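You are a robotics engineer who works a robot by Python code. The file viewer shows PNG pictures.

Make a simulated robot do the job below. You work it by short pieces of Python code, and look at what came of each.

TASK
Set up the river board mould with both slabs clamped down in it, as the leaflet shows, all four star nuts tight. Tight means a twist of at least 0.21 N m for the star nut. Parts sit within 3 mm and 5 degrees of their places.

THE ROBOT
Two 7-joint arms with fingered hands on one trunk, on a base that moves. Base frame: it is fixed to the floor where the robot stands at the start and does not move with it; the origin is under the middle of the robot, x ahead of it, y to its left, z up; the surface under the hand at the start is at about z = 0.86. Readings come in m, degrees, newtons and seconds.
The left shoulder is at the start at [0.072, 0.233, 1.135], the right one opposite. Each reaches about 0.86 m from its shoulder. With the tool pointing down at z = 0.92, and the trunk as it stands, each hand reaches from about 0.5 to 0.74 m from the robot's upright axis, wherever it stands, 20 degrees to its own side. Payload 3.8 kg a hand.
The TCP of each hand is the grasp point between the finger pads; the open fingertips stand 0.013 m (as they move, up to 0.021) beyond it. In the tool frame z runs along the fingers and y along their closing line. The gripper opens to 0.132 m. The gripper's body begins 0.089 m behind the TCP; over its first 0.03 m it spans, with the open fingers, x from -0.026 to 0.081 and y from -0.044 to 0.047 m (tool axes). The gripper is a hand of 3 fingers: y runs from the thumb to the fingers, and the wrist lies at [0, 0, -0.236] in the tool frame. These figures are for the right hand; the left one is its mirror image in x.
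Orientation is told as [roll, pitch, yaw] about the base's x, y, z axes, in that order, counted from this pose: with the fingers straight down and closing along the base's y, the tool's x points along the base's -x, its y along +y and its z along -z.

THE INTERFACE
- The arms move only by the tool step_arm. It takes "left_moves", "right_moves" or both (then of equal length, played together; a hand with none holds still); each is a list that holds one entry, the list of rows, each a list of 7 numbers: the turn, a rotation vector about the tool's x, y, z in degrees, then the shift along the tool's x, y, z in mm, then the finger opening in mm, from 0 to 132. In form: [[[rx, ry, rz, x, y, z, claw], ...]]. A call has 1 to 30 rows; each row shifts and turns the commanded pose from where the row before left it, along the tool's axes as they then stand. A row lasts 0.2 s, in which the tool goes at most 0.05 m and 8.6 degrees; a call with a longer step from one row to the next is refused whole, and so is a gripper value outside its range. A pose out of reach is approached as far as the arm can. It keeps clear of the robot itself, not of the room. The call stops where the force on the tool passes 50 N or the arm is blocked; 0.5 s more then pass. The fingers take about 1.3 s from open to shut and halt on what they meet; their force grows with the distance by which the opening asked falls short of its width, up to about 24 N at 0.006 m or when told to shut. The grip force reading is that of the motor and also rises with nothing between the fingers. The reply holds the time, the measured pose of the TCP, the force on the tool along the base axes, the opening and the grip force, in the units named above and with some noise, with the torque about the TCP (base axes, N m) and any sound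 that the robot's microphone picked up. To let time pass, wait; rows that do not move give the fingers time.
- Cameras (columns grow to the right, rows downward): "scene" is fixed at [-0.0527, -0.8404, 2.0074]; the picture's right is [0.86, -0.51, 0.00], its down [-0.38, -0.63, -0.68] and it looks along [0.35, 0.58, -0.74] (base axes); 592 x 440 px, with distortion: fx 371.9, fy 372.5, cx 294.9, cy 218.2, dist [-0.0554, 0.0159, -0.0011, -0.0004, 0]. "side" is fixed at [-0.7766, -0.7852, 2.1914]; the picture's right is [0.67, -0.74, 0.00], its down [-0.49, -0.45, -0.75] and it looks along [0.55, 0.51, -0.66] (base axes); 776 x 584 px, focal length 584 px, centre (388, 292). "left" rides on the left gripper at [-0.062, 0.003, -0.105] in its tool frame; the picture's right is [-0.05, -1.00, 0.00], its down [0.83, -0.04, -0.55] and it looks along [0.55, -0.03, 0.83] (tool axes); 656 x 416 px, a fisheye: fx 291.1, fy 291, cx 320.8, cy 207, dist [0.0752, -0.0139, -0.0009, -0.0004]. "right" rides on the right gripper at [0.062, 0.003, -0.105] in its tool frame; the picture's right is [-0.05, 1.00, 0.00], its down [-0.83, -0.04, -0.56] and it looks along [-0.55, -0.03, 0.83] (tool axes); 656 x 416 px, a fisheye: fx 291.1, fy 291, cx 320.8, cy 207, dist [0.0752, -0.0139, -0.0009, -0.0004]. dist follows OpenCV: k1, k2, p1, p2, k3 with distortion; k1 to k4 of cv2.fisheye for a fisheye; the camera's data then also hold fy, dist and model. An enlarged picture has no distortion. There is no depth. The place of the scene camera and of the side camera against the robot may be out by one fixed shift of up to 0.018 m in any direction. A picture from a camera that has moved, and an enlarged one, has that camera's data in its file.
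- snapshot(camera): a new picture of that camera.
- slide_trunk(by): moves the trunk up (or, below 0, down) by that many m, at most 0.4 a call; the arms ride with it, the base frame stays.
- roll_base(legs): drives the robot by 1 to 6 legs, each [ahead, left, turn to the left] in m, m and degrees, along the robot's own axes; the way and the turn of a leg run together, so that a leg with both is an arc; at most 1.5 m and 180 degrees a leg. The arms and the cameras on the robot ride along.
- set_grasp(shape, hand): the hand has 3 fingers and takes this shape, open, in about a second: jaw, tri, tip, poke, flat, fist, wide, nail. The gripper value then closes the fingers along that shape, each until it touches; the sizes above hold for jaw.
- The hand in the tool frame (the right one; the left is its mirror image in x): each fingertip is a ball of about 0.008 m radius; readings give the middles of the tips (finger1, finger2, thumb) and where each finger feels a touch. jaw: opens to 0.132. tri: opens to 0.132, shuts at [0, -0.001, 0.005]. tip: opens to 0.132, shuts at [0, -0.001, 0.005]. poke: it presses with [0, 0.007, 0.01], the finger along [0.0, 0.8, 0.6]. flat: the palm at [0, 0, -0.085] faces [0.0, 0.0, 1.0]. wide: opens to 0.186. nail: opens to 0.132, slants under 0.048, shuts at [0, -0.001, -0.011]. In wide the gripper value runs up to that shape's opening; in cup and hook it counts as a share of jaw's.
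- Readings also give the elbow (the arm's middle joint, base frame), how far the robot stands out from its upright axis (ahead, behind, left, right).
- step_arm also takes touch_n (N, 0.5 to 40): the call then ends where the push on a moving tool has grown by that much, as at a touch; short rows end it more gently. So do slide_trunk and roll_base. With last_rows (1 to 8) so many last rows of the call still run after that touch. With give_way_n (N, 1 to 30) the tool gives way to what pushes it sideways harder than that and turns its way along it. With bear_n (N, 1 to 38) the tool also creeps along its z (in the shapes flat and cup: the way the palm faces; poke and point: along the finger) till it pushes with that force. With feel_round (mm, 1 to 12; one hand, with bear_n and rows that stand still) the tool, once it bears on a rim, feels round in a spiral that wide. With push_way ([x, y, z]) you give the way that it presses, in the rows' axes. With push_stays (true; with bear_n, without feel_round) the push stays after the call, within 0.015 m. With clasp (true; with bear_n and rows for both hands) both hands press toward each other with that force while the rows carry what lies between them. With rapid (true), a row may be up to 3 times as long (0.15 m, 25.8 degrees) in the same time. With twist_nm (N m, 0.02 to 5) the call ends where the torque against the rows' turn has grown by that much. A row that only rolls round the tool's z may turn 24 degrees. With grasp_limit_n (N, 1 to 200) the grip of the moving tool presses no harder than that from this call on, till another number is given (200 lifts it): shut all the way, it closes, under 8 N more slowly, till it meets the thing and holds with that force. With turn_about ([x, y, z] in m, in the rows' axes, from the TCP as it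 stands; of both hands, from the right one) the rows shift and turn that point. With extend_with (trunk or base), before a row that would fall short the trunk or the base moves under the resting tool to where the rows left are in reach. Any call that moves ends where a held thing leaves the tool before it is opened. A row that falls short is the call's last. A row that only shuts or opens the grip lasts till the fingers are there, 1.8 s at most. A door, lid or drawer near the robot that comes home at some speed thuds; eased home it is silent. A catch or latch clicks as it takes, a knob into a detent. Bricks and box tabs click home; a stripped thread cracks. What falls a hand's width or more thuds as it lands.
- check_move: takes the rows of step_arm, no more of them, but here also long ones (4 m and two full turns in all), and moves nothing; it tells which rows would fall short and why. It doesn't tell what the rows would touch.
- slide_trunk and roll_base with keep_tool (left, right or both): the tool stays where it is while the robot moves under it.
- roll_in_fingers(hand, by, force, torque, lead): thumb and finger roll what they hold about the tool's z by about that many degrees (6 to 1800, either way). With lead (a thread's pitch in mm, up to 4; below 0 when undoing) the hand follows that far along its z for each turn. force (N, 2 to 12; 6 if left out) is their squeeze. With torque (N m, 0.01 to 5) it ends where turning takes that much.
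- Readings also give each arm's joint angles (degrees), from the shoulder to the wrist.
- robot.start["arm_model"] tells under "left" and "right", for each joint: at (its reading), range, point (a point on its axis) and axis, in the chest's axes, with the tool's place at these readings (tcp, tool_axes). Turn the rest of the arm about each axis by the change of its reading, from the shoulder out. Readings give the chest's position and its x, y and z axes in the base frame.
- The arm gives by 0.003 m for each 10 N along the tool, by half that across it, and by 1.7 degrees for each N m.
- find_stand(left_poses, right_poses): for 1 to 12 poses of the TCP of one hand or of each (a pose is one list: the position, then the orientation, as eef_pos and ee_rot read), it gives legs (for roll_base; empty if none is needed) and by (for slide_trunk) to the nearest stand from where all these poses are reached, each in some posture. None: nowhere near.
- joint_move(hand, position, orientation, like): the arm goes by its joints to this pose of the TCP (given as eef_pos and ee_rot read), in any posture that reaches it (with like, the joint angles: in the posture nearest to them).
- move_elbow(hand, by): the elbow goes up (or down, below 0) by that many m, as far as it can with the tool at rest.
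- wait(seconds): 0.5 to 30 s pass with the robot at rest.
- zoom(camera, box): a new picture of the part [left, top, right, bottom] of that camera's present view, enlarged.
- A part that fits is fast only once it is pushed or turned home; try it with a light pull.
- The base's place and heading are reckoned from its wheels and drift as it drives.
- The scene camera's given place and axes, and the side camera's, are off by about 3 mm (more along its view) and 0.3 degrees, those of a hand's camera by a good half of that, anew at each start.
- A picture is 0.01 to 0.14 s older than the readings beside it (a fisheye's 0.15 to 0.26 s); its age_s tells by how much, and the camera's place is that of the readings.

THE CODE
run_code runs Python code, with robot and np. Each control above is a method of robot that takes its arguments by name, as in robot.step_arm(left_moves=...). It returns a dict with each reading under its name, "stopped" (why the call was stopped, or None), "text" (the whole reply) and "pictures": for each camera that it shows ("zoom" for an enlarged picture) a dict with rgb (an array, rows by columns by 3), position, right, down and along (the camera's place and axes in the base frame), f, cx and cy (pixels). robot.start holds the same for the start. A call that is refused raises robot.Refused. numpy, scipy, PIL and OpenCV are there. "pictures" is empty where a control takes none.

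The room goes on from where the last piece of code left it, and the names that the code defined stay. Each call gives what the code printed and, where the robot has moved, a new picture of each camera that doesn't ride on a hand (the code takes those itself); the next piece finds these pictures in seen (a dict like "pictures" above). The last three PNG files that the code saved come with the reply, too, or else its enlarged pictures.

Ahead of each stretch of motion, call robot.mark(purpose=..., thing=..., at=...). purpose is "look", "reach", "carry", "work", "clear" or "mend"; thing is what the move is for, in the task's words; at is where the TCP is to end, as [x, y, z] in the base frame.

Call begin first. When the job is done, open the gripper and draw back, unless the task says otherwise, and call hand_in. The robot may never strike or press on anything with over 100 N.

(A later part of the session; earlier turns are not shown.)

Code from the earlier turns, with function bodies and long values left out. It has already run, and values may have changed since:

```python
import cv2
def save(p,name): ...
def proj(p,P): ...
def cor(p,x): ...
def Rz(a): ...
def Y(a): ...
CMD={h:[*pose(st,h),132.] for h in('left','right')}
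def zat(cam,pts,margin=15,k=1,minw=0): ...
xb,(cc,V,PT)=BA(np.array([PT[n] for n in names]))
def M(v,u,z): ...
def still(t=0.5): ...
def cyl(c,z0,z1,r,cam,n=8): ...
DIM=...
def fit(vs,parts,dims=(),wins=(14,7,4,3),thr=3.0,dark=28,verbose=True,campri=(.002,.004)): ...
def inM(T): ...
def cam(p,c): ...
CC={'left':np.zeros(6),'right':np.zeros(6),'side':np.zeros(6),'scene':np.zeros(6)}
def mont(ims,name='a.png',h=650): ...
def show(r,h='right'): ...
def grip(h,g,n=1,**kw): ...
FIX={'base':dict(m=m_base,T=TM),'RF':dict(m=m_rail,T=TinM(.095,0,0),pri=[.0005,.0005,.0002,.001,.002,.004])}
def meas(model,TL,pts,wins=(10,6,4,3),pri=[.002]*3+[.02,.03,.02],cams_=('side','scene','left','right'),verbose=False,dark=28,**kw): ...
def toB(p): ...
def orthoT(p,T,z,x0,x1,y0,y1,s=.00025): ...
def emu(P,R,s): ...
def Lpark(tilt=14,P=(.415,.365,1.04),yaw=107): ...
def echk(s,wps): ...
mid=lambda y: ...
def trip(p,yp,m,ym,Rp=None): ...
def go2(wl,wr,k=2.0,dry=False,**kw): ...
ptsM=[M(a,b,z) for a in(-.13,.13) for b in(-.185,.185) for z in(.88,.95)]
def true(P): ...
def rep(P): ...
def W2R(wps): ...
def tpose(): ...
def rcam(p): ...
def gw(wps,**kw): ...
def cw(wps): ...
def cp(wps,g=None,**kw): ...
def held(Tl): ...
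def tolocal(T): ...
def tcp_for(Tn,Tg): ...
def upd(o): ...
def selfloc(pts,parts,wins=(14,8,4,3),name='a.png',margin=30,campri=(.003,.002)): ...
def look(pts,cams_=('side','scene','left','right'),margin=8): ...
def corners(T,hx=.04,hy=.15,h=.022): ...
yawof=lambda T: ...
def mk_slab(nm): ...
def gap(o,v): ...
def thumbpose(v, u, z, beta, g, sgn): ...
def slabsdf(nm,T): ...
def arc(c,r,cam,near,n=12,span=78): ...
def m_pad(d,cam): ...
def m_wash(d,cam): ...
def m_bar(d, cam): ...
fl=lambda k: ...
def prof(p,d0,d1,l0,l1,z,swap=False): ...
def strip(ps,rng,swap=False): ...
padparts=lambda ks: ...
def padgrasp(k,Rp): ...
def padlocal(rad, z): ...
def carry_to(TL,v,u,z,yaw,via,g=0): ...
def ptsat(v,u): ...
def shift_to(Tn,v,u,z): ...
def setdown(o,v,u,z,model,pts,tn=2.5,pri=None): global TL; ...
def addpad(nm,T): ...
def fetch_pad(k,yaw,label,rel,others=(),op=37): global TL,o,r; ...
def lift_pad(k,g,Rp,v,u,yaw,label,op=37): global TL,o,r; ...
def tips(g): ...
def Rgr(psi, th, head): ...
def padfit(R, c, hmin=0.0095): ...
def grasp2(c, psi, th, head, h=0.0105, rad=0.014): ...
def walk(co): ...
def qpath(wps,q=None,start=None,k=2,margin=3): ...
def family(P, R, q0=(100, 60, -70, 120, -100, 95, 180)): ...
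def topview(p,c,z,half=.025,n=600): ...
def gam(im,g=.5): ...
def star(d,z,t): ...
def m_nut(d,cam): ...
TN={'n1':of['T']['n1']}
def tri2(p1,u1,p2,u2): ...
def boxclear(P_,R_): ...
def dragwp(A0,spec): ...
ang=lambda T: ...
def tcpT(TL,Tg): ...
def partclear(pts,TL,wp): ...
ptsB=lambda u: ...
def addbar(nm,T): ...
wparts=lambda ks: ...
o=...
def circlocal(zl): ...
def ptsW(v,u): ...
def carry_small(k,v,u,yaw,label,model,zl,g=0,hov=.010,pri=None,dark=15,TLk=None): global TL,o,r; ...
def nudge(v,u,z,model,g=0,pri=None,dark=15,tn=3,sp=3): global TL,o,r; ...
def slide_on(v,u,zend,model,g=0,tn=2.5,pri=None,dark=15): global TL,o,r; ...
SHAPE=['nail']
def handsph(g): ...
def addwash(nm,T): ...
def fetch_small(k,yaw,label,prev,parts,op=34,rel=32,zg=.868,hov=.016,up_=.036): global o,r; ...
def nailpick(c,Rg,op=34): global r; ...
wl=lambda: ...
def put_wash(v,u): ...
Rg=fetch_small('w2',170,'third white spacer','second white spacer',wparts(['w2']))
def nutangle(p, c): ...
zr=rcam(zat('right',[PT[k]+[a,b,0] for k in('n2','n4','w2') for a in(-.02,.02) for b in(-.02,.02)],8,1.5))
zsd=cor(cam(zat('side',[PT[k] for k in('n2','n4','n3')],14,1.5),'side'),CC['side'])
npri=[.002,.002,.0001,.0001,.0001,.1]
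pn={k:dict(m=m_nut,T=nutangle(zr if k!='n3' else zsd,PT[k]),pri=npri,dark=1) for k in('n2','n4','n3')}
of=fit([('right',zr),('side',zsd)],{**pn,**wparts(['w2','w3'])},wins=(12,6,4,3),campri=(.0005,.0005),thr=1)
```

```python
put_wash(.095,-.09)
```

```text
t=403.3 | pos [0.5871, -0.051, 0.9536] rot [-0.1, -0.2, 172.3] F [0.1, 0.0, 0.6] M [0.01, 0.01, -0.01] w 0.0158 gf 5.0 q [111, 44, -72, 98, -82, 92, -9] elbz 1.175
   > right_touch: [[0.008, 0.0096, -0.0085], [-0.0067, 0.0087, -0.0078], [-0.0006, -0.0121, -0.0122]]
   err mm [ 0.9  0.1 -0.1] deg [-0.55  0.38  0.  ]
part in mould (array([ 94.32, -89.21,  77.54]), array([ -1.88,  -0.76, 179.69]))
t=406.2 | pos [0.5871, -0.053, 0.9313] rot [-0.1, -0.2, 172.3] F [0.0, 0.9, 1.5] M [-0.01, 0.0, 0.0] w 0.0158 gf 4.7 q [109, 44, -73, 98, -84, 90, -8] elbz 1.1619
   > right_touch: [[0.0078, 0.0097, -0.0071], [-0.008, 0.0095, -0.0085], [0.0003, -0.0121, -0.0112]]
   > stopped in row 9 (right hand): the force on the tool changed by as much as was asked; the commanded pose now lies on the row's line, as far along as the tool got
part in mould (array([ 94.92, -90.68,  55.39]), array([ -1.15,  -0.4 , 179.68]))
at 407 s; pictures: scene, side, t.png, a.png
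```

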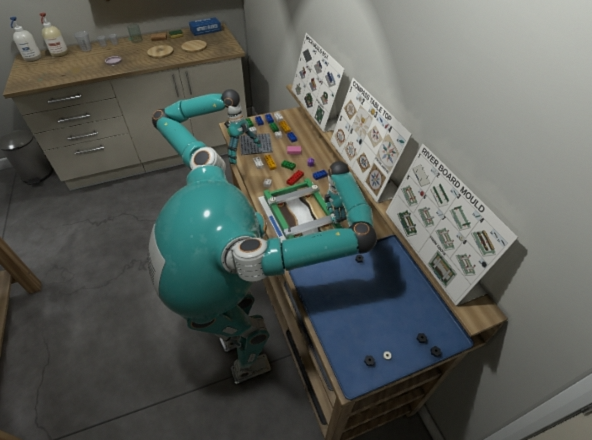

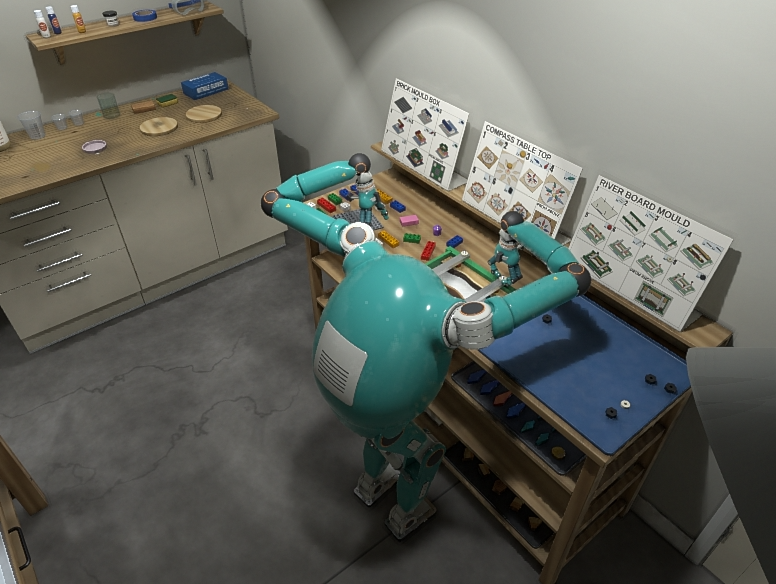

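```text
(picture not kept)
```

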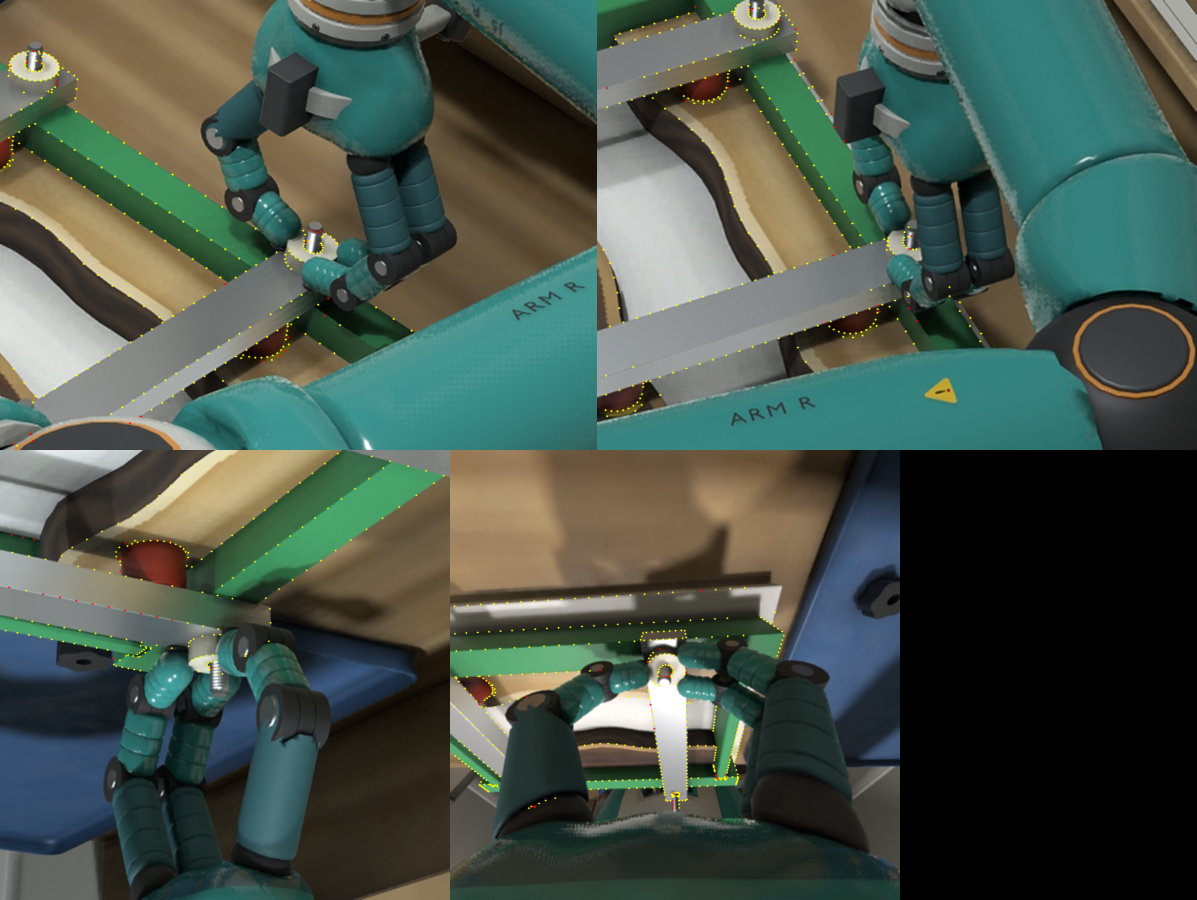

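```python
addwash('wFR',o['T']['X'])
nparts=lambda ks:{k:dict(m=m_nut,T=TN[k],dark=1) for k in ks}
Rg=fetch_small('w3',170,'fourth white spacer','third white spacer',wparts(['w3']))
save(o['ov'][0],'b.png')
assert np.linalg.norm((tpose()[0]-PT['w3'])[:2])<.006
nailpick(PT['w3'],Rg)
carry_small('w3',-.095,-.09,178,'fourth white spacer',m_wash,-.004,TLk=wl())
```

```text
(21, 'every row is in reach') {'studs': (10.1, 0), 'BR': (5.1, 0), 'wFR': (2.9, 0), 'floor': (-2.0, 21), 'w3': (5.5, 21)}
t=408.0 | pos [0.5871, -0.0532, 0.931] rot [-0.1, -0.2, 172.3] F [0.4, 0.3, 0.3] M [0.01, -0.05, -0.04] w 0.0314 gf 0.1 q [109, 44, -73, 98, -84, 90, -8] elbz 1.164
t=412.4 | pos [0.436, -0.5817, 0.8814] rot [-0.1, 0.2, 170.4] F [0.3, -0.4, 0.8] M [-0.03, 0.0, 0.02] w 0.0333 gf 0.0 q [75, 116, -77, 98, -70, 67, -86] elbz 1.2238
   err mm [-0.8  1.1 -1.9] deg [ 0.07 -0.21  0.03]
 v0 w3 n=64 in=60 med=0.15;
 cam right [-0.2 -0.1 -1.5] [-0. -0.  0.]
off [-2.7 -3.6 -0.8]
[-0.001   0.001   0.0127]
t=415.0 | pos [0.4362, -0.5824, 0.8602] rot [0.0, 0.2, 170.4] F [-0.4, 0.5, 3.6] M [-0.03, 0.02, 0.0] w 0.0336 gf 0.0 q [74, 114, -78, 98, -71, 63, -85] elbz 1.2175
   > right_touch: [[0.0084, 0.0193, -0.0024], [-0.0126, 0.02, -0.0032], -]
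   err mm [0.3 0.6 1.9] deg [-0.03 -0.2   0.03]
touch z [ 0.0003  0.0006 -0.0011]
t=416.5 | pos [0.4364, -0.5821, 0.86] rot [-0.1, -0.1, 170.3] F [-0.5, -0.2, 4.1] M [-0.07, 0.02, -0.04] w 0.0166 gf 5.5 q [74, 114, -78, 98, -71, 64, -85] elbz 1.2197
   > right_touch: [[0.0085, 0.0122, -0.0061], [-0.0083, 0.0114, -0.0068], [0.0012, -0.0124, -0.0119]]
[[0.012, 0.0148, -0.0102], [-0.0125, 0.0149, -0.0107], [-0.0001, -0.0193, -0.0115]] [ 0.0005  0.0009 -0.0013]
{'floor': (-3.3, 0)}
t=421.4 | pos [0.3983, -0.0287, 0.9609] rot [0.0, -0.2, 178.4] F [0.0, 0.1, 0.5] M [-0.04, 0.05, 0.03] w 0.015 gf 5.2 q [113, 42, -64, 132, -77, 92, 22] elbz 1.1753
   > right_touch: [[0.0077, 0.0094, -0.0072], [-0.0072, 0.0092, -0.0066], [0.0009, -0.0117, -0.0112]]
   err mm [-2.  -1.9 -0.9] deg [0.01 0.2  0.03]
part in mould (array([-94.8 , -90.61,  84.  ]), array([  -1.31,   -2.5 , -174.19]))
at 422 s; pictures: scene, side, b.png, t.png, a.png
```

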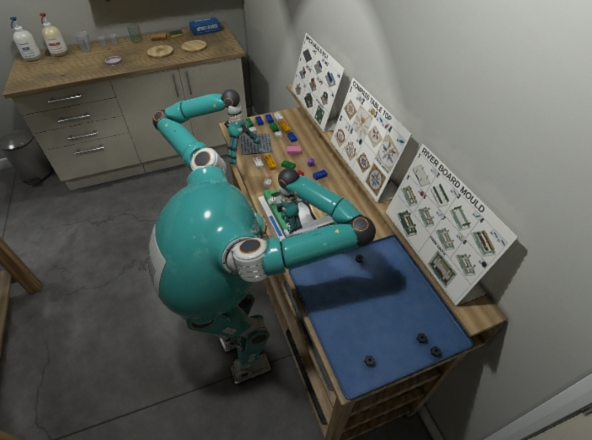

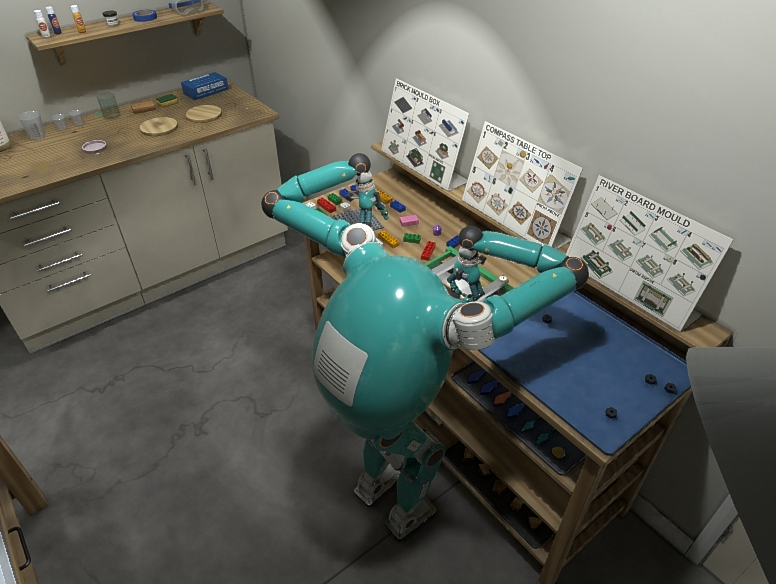

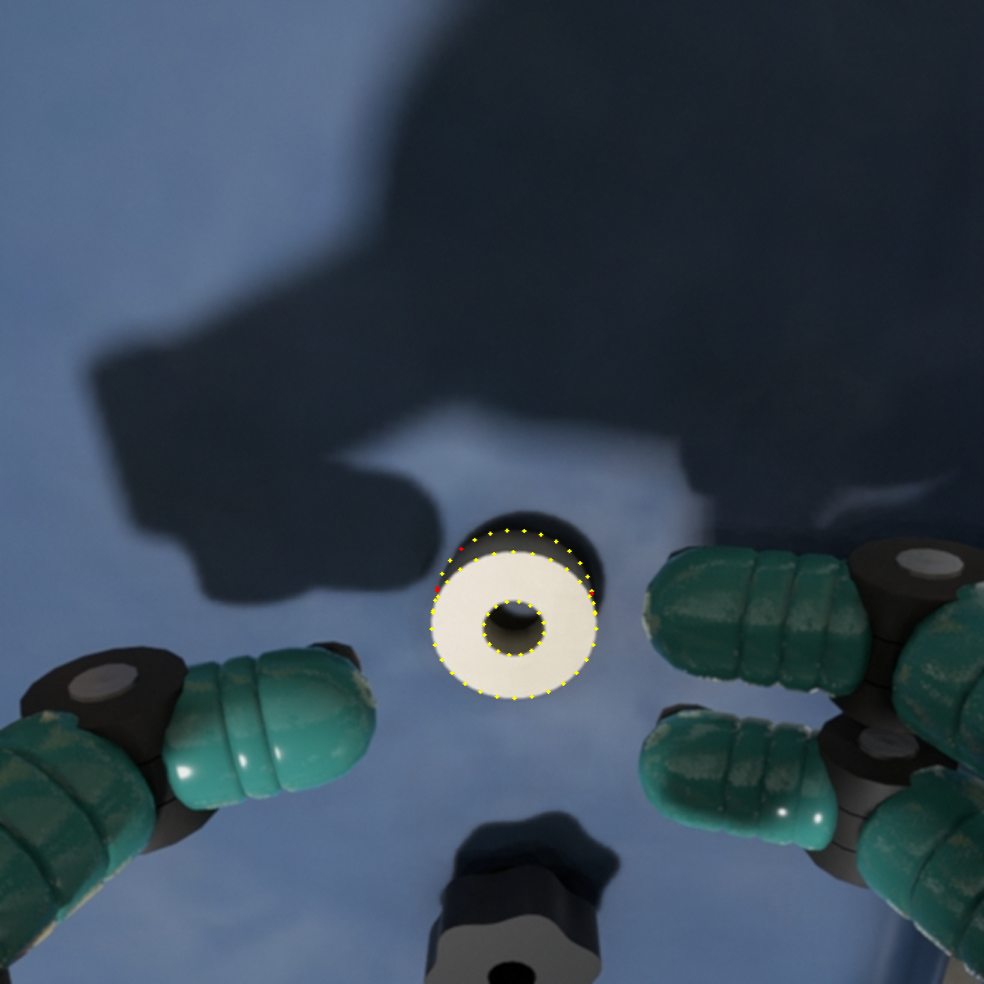

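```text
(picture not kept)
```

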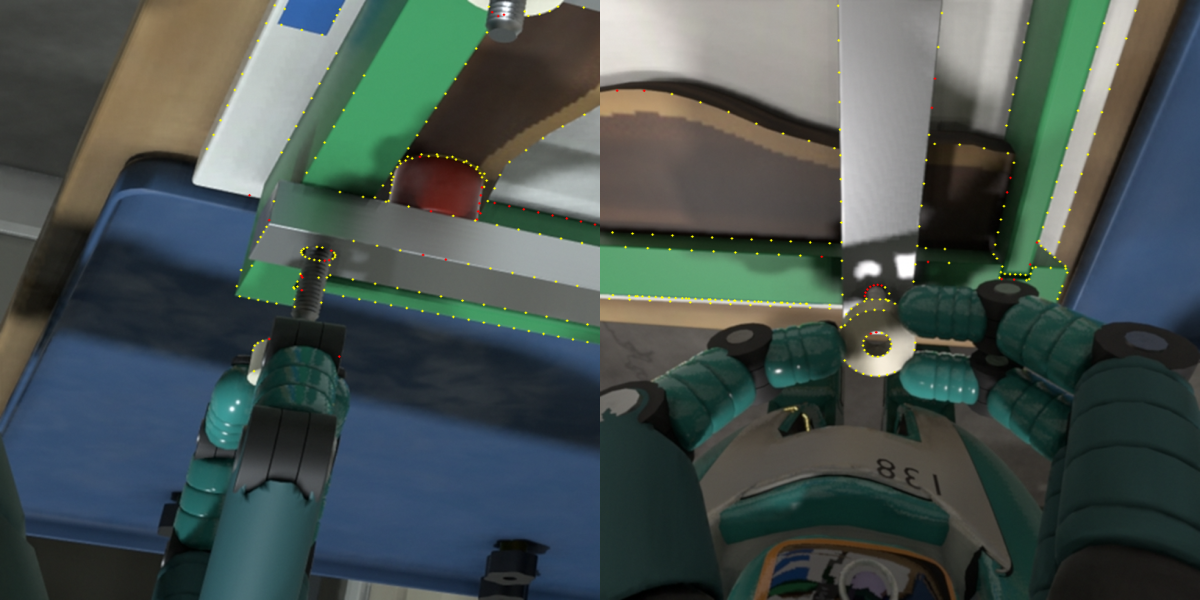

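```python
put_wash(-.095,-.09)
```

```text
t=422.9 | pos [0.4002, -0.027, 0.9553] rot [0.0, -0.3, 178.4] F [-0.2, -0.3, -0.7] M [0.03, -0.05, -0.01] w 0.015 gf 5.1 q [112, 42, -65, 132, -77, 92, 22] elbz 1.1734
   > right_touch: [[0.0067, 0.0093, -0.0077], [-0.007, 0.0086, -0.0074], [0.0005, -0.0117, -0.0109]]
   err mm [2.  1.4 0.3] deg [ 0.   0.1 -0. ]
part in mould (array([-94.31, -89.57,  78.81]), array([  -1.25,   -2.5 , -174.19]))
t=426.0 | pos [0.3992, -0.0269, 0.933] rot [0.2, 0.3, 178.4] F [0.2, -1.0, 0.5] M [-0.01, -0.03, 0.01] w 0.0151 gf 5.0 q [110, 41, -68, 133, -82, 91, 23] elbz 1.1599
   > right_touch: [[0.0065, 0.0096, -0.0069], [-0.0082, 0.0098, -0.0069], [0.0003, -0.0123, -0.0113]]
   > stopped in row 10 (right hand): the force on the tool changed by as much as was asked; the commanded pose now lies on the row's line, as far along as the tool got
part in mould (array([-95.22, -89.11,  55.68]), array([  -1.41,   -0.37, -174.23]))
at 426 s; pictures: scene, side, t.png, a.png
```

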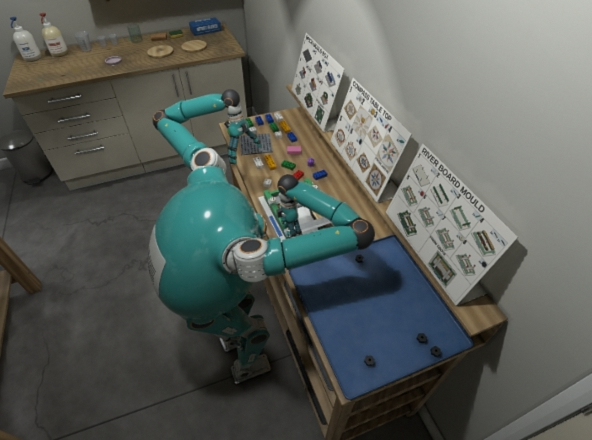

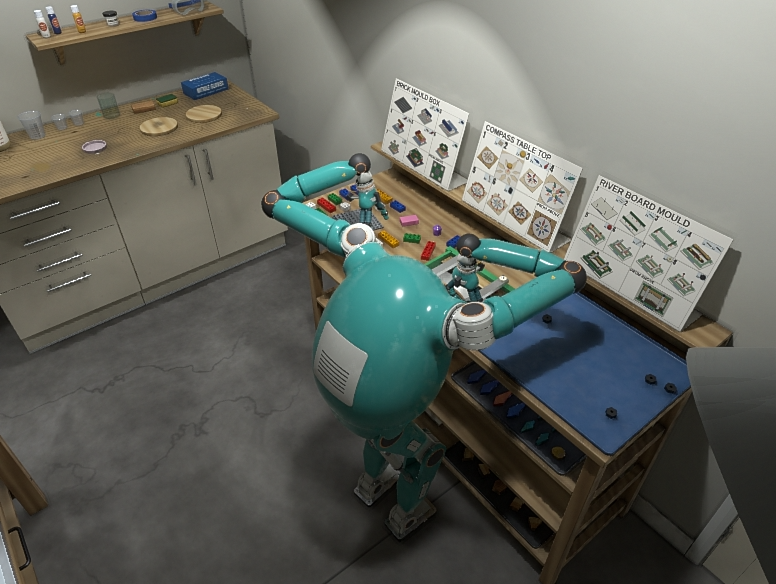

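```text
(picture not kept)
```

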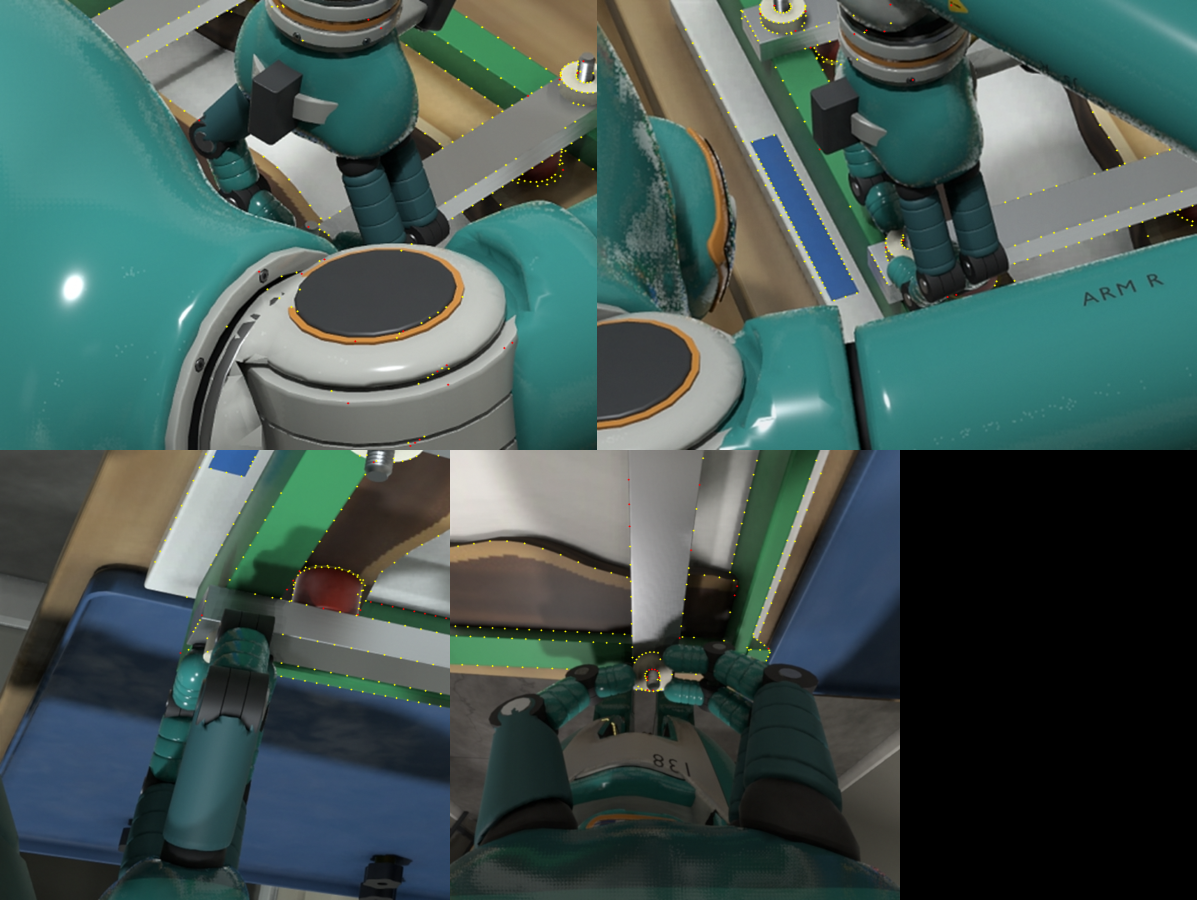

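```python
addwash('wNR',o['T']['X'])
def nutyaw(k,near):
    a=ang(TN[k])+30+90;return a+60*np.round((near-a)/60)
Pa,Ra=tpose();yw=nutyaw('n1',165);Rg=Y(yw);print(yw)
Pg=np.r_[TN['n1'][1][:2],.864+.0135+.005]
robot.mark(purpose='clear',thing='fourth white spacer',at=list(rep(Pa+[.02,-.02,.065])))
r=grip('right',32)
r=gw([(Pa+[0,0,.036],Ra,34,18),(Pa+[.02,-.02,.062],Y(175),48,30)],k=1.5)
robot.mark(purpose='reach',thing='first star nut',at=list(rep(Pg)))
r=robot.set_grasp(shape='tip',hand='right');show(r);CMD['right'][2]=132;SHAPE[0]='tip'
wp=[(Pa+[.085,-.11,.062],Y(165),44,30),(Pg+[-.02,.03,.085],Rg,42,30),(Pg+[0,0,.05],Rg,42,22),(Pg+[0,0,.026],Rg,42,11)]
print(cw(wp),cp(wp+[(Pg,Rg,42)],100))
r=gw(wp);r=still()
o=selfloc([PT['n1']+[a,b,0] for a in(-.03,.05) for b in(-.05,.05)],nparts(['n1']),wins=(24,14,8,4),margin=20,campri=(.003,.001))
print(tpose()[0]-Pg)
vs=look(ptsM,('side','scene','left'))
fp={k:dict(FIX[k],pri=[.001,.001,.001,.01,.01,.0001]) for k in('wFL','wNL','wNR','wFR')}
fp.update({k:dict(FIX[k],pri=[.001,.001,.001,.01,.01,.01]) for k in('BL','BR')})
o2=fit(vs,{**FIX,**fp},wins=(8,4,3),verbose=False)
for k in fp: print(k,inM(o2['T'][k]));FIX[k]['T']=o2['T'][k]
zst=zat('left',[M(-.095+a,.09,z) for a in(-.012,.012) for z in(.94,.957)],4,1.5);mont([o2['ps'][1]['rgb'],zst['rgb']],'b.png',h=650)
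```

```text
155.8278633475227
t=427.8 | pos [0.3993, -0.0268, 0.9329] rot [0.2, 0.3, 178.4] F [-0.2, -0.7, -0.3] M [-0.01, 0.03, 0.01] w 0.0308 gf 0.1 q [110, 41, -68, 133, -82, 91, 23] elbz 1.1599
t=429.2 | pos [0.4204, -0.0481, 0.9945] rot [-0.3, -0.2, 175.2] F [0.0, -0.6, -0.5] M [0.02, -0.01, -0.02] w 0.0492 gf 0.0 q [114, 47, -60, 130, -72, 95, 19] elbz 1.1921
   err mm [ 1.1 -1.3 -0.6] deg [ 0.32  0.17 -0.17]
t=430.1 | pos [0.4201, -0.0479, 0.9943] rot [-0.2, -0.1, 175.2] F [0.1, -0.9, -0.7] M [0.02, -0.02, -0.03] w 0.1315 gf 0.1 q [114, 47, -60, 130, -72, 95, 19] elbz 1.1921
(14, 'every row is in reach') {'n1': (4.0, 13), 'floor': (3.5, 14)}
t=433.1 | pos [0.5829, -0.2362, 0.9083] rot [0.0, 0.0, 156.4] F [-0.1, -0.9, 0.1] M [0.02, 0.02, 0.0] w 0.0428 gf 0.1 q [94, 70, -64, 108, -87, 91, -11] elbz 1.1372
   err mm [-0.3  0.5 -0.2] deg [0.  0.  0.2]
 v0 n1 n=79 in=79 med=0.25;
 cam right [0.2 1.1 0.6] [-0.   -0.01 -0.  ]
off [-1.2 -3.   0.6]
[-0.0001  0.0017  0.0267]
wFL (array([95.52, 89.61, 55.17]), array([-0.13, -0.16,  7.76]))
wNL (array([-94.46,  89.47,  55.31]), array([-0.13, -0.2 ,  7.76]))
wNR (array([-94.76, -89.37,  55.02]), array([-0.09, -0.23,  7.76]))
wFR (array([ 95.2 , -90.83,  54.98]), array([-0.33, -0.23,  7.76]))
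BL (array([ 0.04, 90.07, 41.39]), array([0.15, 0.15, 0.15]))
BR (array([ -0.02, -90.26,  40.9 ]), array([0.03, 0.  , 0.07]))
at 434 s; pictures: scene, side, a.png, b.png
```

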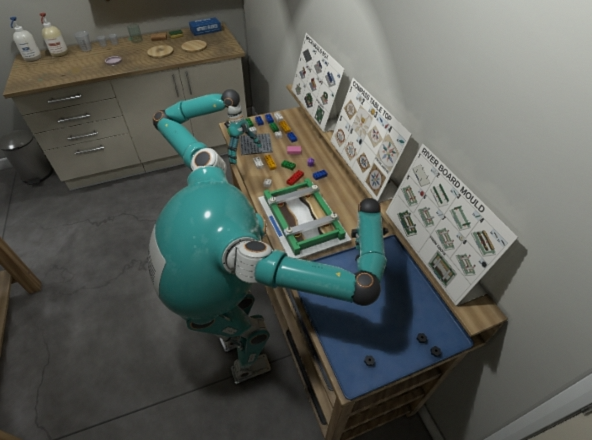

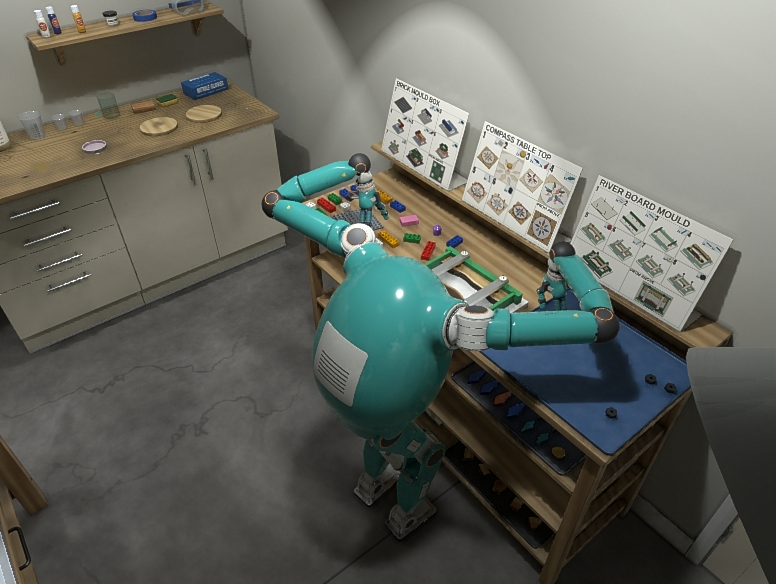

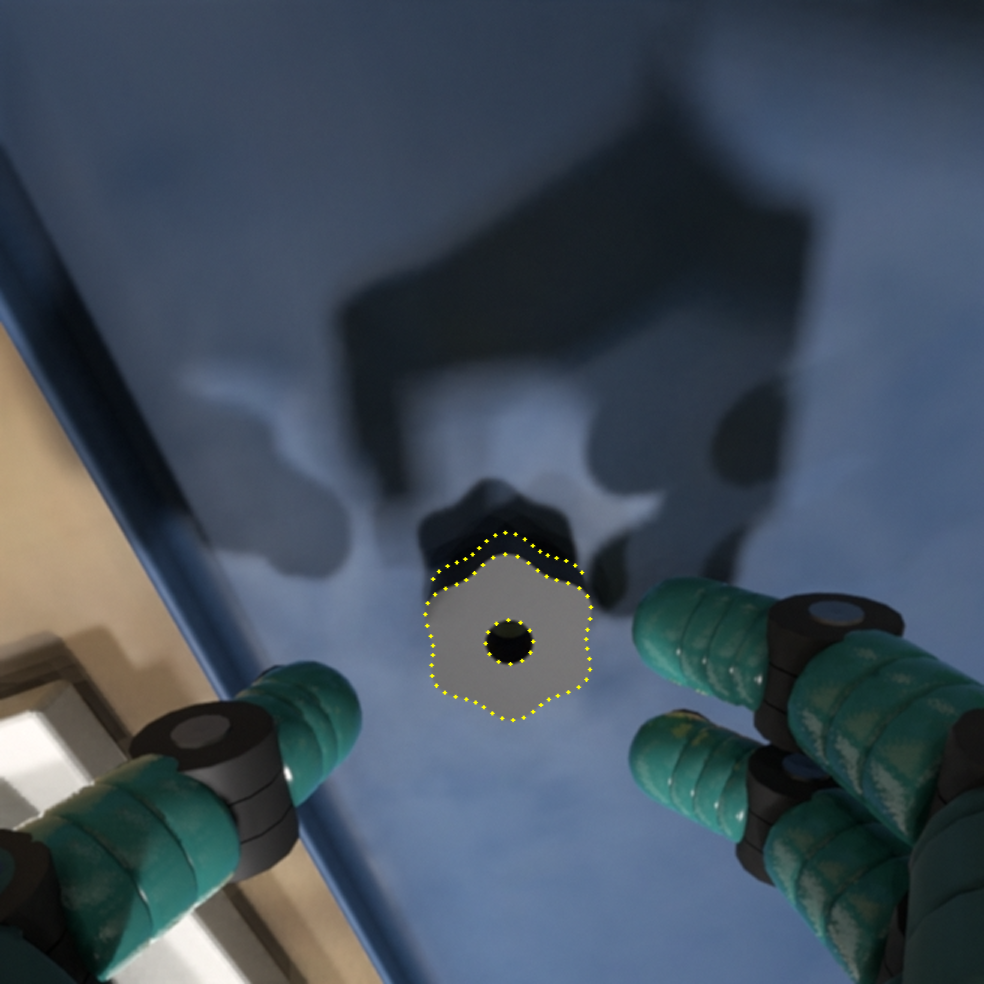

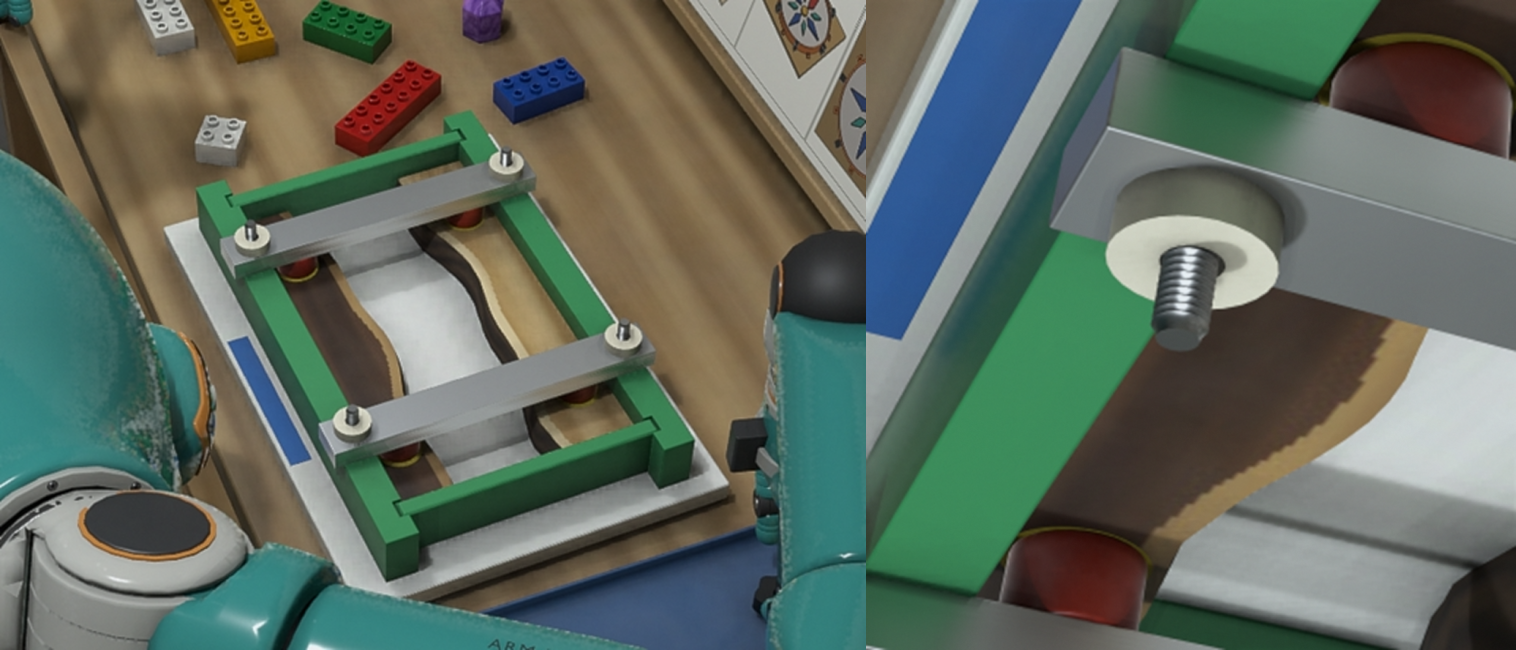

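```python
def nutpick(k,Rg,op=42):
    global r
    Pg=np.r_[TN[k][1][:2],.864+.0135+.005]-Rg@[.001,0,0]
    r=gw([(Pg,Rg,op,5)],k=1,touch_n=3);assert not r['stopped']
    r=grip('right',0,grasp_limit_n=8);P,R=tpose();print(P-Pg,r['right_fingertips'])
    assert .019<r['right_grip_width']<.030
    return (R.T@TN[k][0],circlocal(P[2]-.864)[1]*[.3,1,1]+[.001,-.001,0])
TLk=nutpick('n1',Rg);print(TLk[1])
nutpri=[.002]*3+[.03,.03,.1]
carry_small('n1',.095,-.09,172,'first star nut',m_nut,.018,TLk=TLk,pri=nutpri,dark=1);print(tolocal(o['T']['X'])[1]);mont([gam(v,.7) for v in o['ov']],h=500)
```

```text
t=435.4 | pos [0.5816, -0.2385, 0.8824] rot [0.2, 0.1, 156.0] F [-0.4, -0.5, -0.4] M [0.0, 0.01, 0.0] w 0.0428 gf 0.1 q [92, 69, -65, 108, -89, 88, -11] elbz 1.1204
   err mm [-0.5 -1.1  0.5] deg [-0.22 -0.01 -0.2 ]
t=436.7 | pos [0.5816, -0.2386, 0.8825] rot [0.1, 0.1, 155.9] F [-0.7, 1.1, -0.2] M [-0.05, 0.01, -0.03] w 0.0238 gf 5.5 q [92, 69, -65, 108, -89, 88, -11] elbz 1.1204
   > right_touch: [[0.0098, 0.0155, 0.005], [-0.0069, 0.0144, 0.0045], [0.0024, -0.0146, 0.003]]
[-0.0005 -0.0012  0.0006] [[0.0124, 0.0213, 0.0046], [-0.0127, 0.0192, 0.0051], [-0.0007, -0.0208, 0.0041]]
[0.0014 0.0006 0.0191]
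{'floor': (4.7, 0)}
t=440.1 | pos [0.5877, -0.0478, 0.9841] rot [0.1, -0.2, 172.6] F [0.5, 0.0, -0.7] M [0.0, -0.03, 0.0] w 0.0238 gf 8.0 q [111, 42, -64, 96, -82, 100, -8] elbz 1.1635
   > right_touch: [[0.0107, 0.015, 0.0053], [-0.0073, 0.0146, 0.0045], [0.002, -0.0142, 0.0037]]
   err mm [1.1 2.7 0.6] deg [-0.07  0.21  0.23]
part in mould (array([ 96.22, -88.73,  86.38]), array([ 2.06,  0.12, 59.41]))
[0.0034 0.0003 0.0182]
at 441 s; pictures: scene, side, t.png, a.png
```

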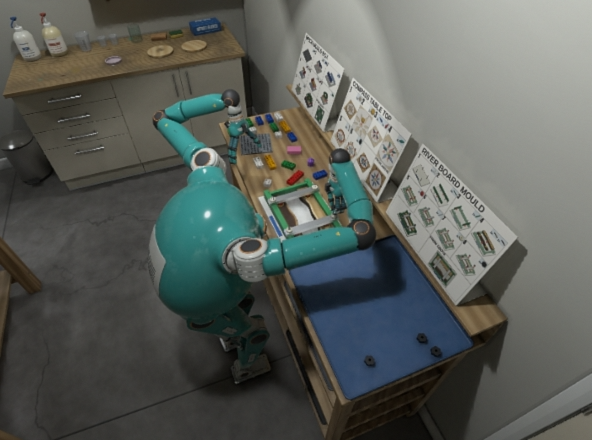

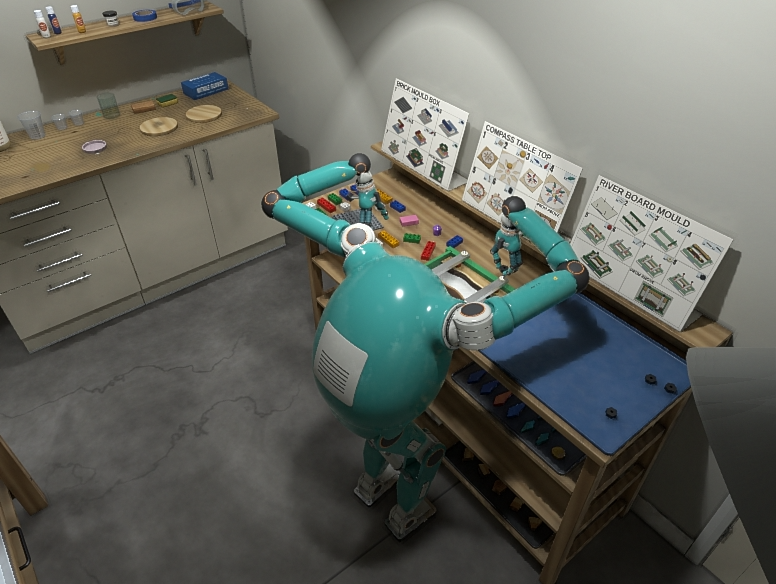

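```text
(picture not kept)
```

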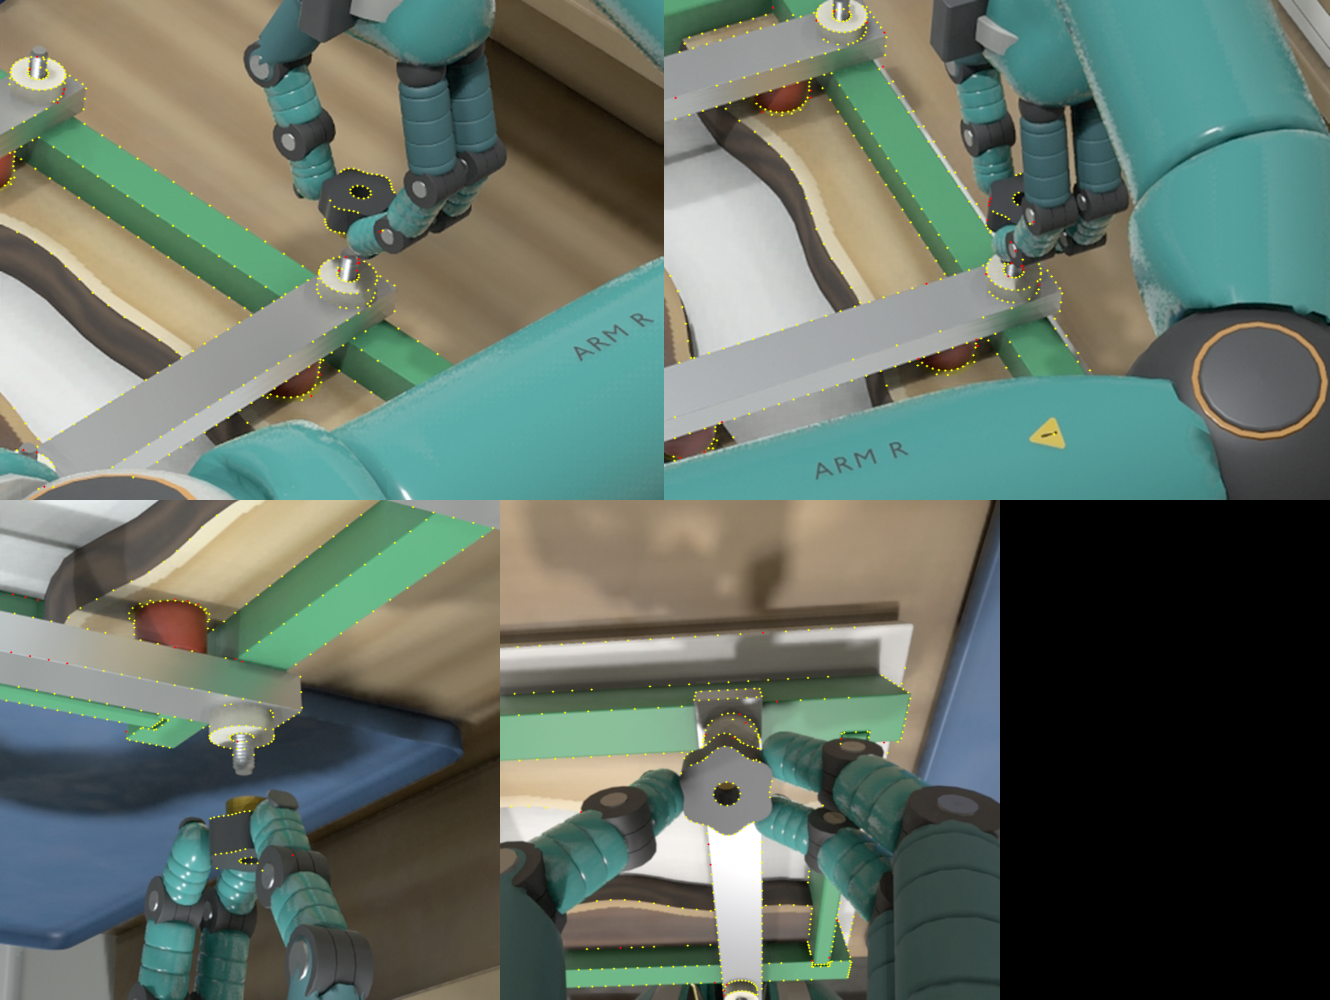

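```python
DIM['nr']=.0078
def m_nutb(d,cam):
    f,b=m_nut(d,cam);return f+[arc((0,0,0),d['nr'],cam,True,14)]+cyl(np.zeros(2),0,.004,d['nr'],cam,3),b
TL=tolocal(o['T']['X']);Pn,Rn=shift_to(o['T']['X'],.095,-.09,.0785)
r=gw([(Pn,Rn,0,3)],k=1,touch_n=3);r=still()
o=meas(m_nutb,TL,[M(.095+a,-.09+b,z) for a in(-.035,.035) for b in(-.04,.04) for z in(.92,.985)],pri=nutpri,dark=1,dims={'nr':.001},verbose=True)
print(tolocal(o['T']['X'])[1]);mont([gam(v,.7) for v in o['ov'][2:]],h=750)
```

```text
t=441.9 | pos [0.5861, -0.0517, 0.9766] rot [0.1, -0.2, 172.6] F [0.0, -0.3, -0.6] M [-0.04, -0.03, -0.03] w 0.0238 gf 8.6 q [110, 43, -64, 97, -83, 99, -8] elbz 1.1593
   > right_touch: [[0.0099, 0.0146, 0.0056], [-0.0068, 0.0143, 0.0042], [0.0017, -0.014, 0.0036]]
   err mm [-0.1 -2.6  0.4] deg [ 0. -0.  0.]
 v0 base n=1 in=1 med=0.37; v0 RF n=35 in=35 med=0.15; v0 light n=32 in=31 med=0.15; v0 pFR n=13 in=13 med=0.36; v0 BL n=6 in=6 med=0.28; v0 BR n=58 in=58 med=0.50; v0 wFL n=7 in=6 med=0.15; v0 wFR n=40 in=39 med=0.26; v0 X n=52 in=50 med=0.25; v1 base n=14 in=12 med=0.40; v1 RF n=32 in=32 med=0.33; v1 light n=51 in=49 med=0.46; v1 dark n=1 in=1 med=0.16; v1 pFL n=16 in=15 med=0.21; v1 pFR n=15 in=14 med=0.48; v1 BL n=21 in=20 med=0.38; v1 BR n=56 in=51 med=0.56; v1 wFL n=13 in=13 med=0.26; v1 wFR n=27 in=24 med=0.21; v1 X n=22 in=17 med=0.38; v2 base n=3 in=3 med=1.14; v2 RF n=34 in=33 med=0.36; v2 ER n=10 in=10 med=0.25; v2 light n=19 in=16 med=0.55; v2 pFR n=17 in=15 med=0.55; v2 BR n=38 in=24 med=0.70; v2 wFR n=48 in=46 med=0.42; v2 X n=38 in=36 med=0.43; v3 base n=19 in=19 med=0.16; v3 RF n=39 in=25 med=0.89; v3 RN n=4 in=4 med=0.03; v3 ER n=14 in=14 med=0.43; v3 light n=2 in=2 med=1.18; v3 dark n=20 in=20 med=0.23; v3 BR n=46 in=27 med=0.93; v3 wFR n=28 in=25 med=0.52; v3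 X n=63 in=61 med=0.19;
 cam left [ 1.  -0.1 -0.1] [-0.01  0.02 -0.07]
 cam right [ 0.8  0.2 -1.3] [-0.06  0.19 -0.05]
 cam scene [-1.  -0.4  0.8] [ 0.01  0.01 -0.05]
 cam side [-1.1  0.4 -0.2] [ 0.03 -0.01 -0.06]
 part RF sd mm [0.1  0.11 0.12] deg [0.04 0.09 0.04]
 part RN sd mm [0.48 0.26 0.2 ] deg [0.06 0.11 0.22]
 part EL sd mm [0.5 0.5 0.5] deg [0.11 0.23 0.23]
 part ER sd mm [0.19 0.23 0.21] deg [0.11 0.3  0.16]
 part light sd mm [0.09 0.14 0.12] deg [0.05 0.09 0.05]
 part dark sd mm [0.22 0.16 0.2 ] deg [0.05 0.11 0.09]
 part pFL sd mm [0.23 0.32 0.29] deg [0.06 0.06 0.01]
 part pNL sd mm [1.  1.  0.3] deg [0.06 0.06 0.01]
 part pNR sd mm [1.  1.  0.3] deg [0.06 0.06 0.01]
 part pFR sd mm [0.1  0.13 0.12] deg [0.06 0.06 0.01]
 part BL sd mm [0.27 0.28 0.24] deg [0.06 0.06 0.1 ]
 part BR sd mm [0.08 0.12 0.12] deg [0.05 0.05 0.05]
 part wFL sd mm [0.22 0.23 0.23] deg [0.06 0.06 0.01]
 part wNL sd mm [0.5 0.5 0.3] deg [0.06 0.06 0.01]
 part wFR sd mm [0.07 0.12 0.11] deg [0.06 0.06 0.01]
 part wNR sd mm [0.5 0.5 0.3] deg [0.06 0.06 0.01]
 part X sd mm [0.12 0.12 0.12] deg [0.16 0.16 0.23]
{'nr': 8.4}
part in mould (array([ 94.73, -90.81,  78.45]), array([ 2.06,  0.13, 59.32]))
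[ 0.0025 -0.0009  0.0179]
at 442 s; pictures: scene, side, t.png, a.png
```

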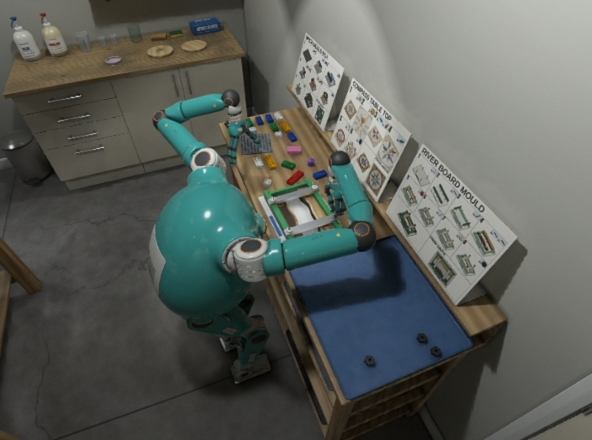

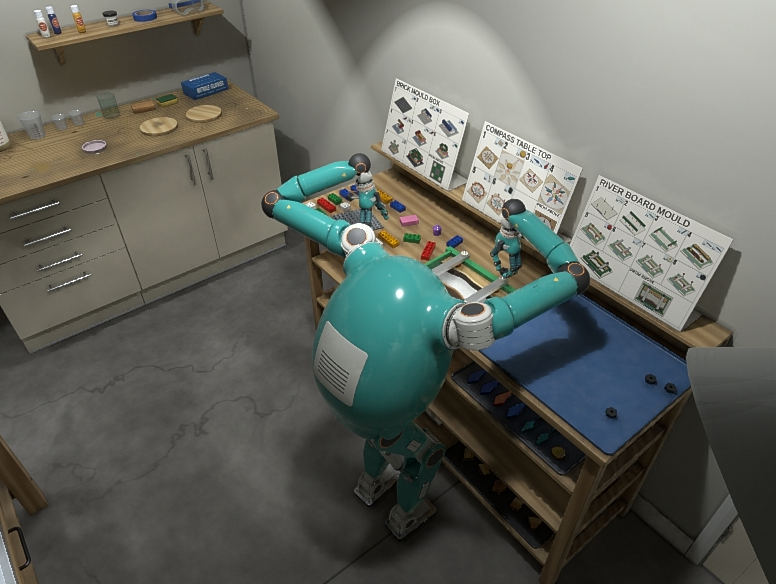

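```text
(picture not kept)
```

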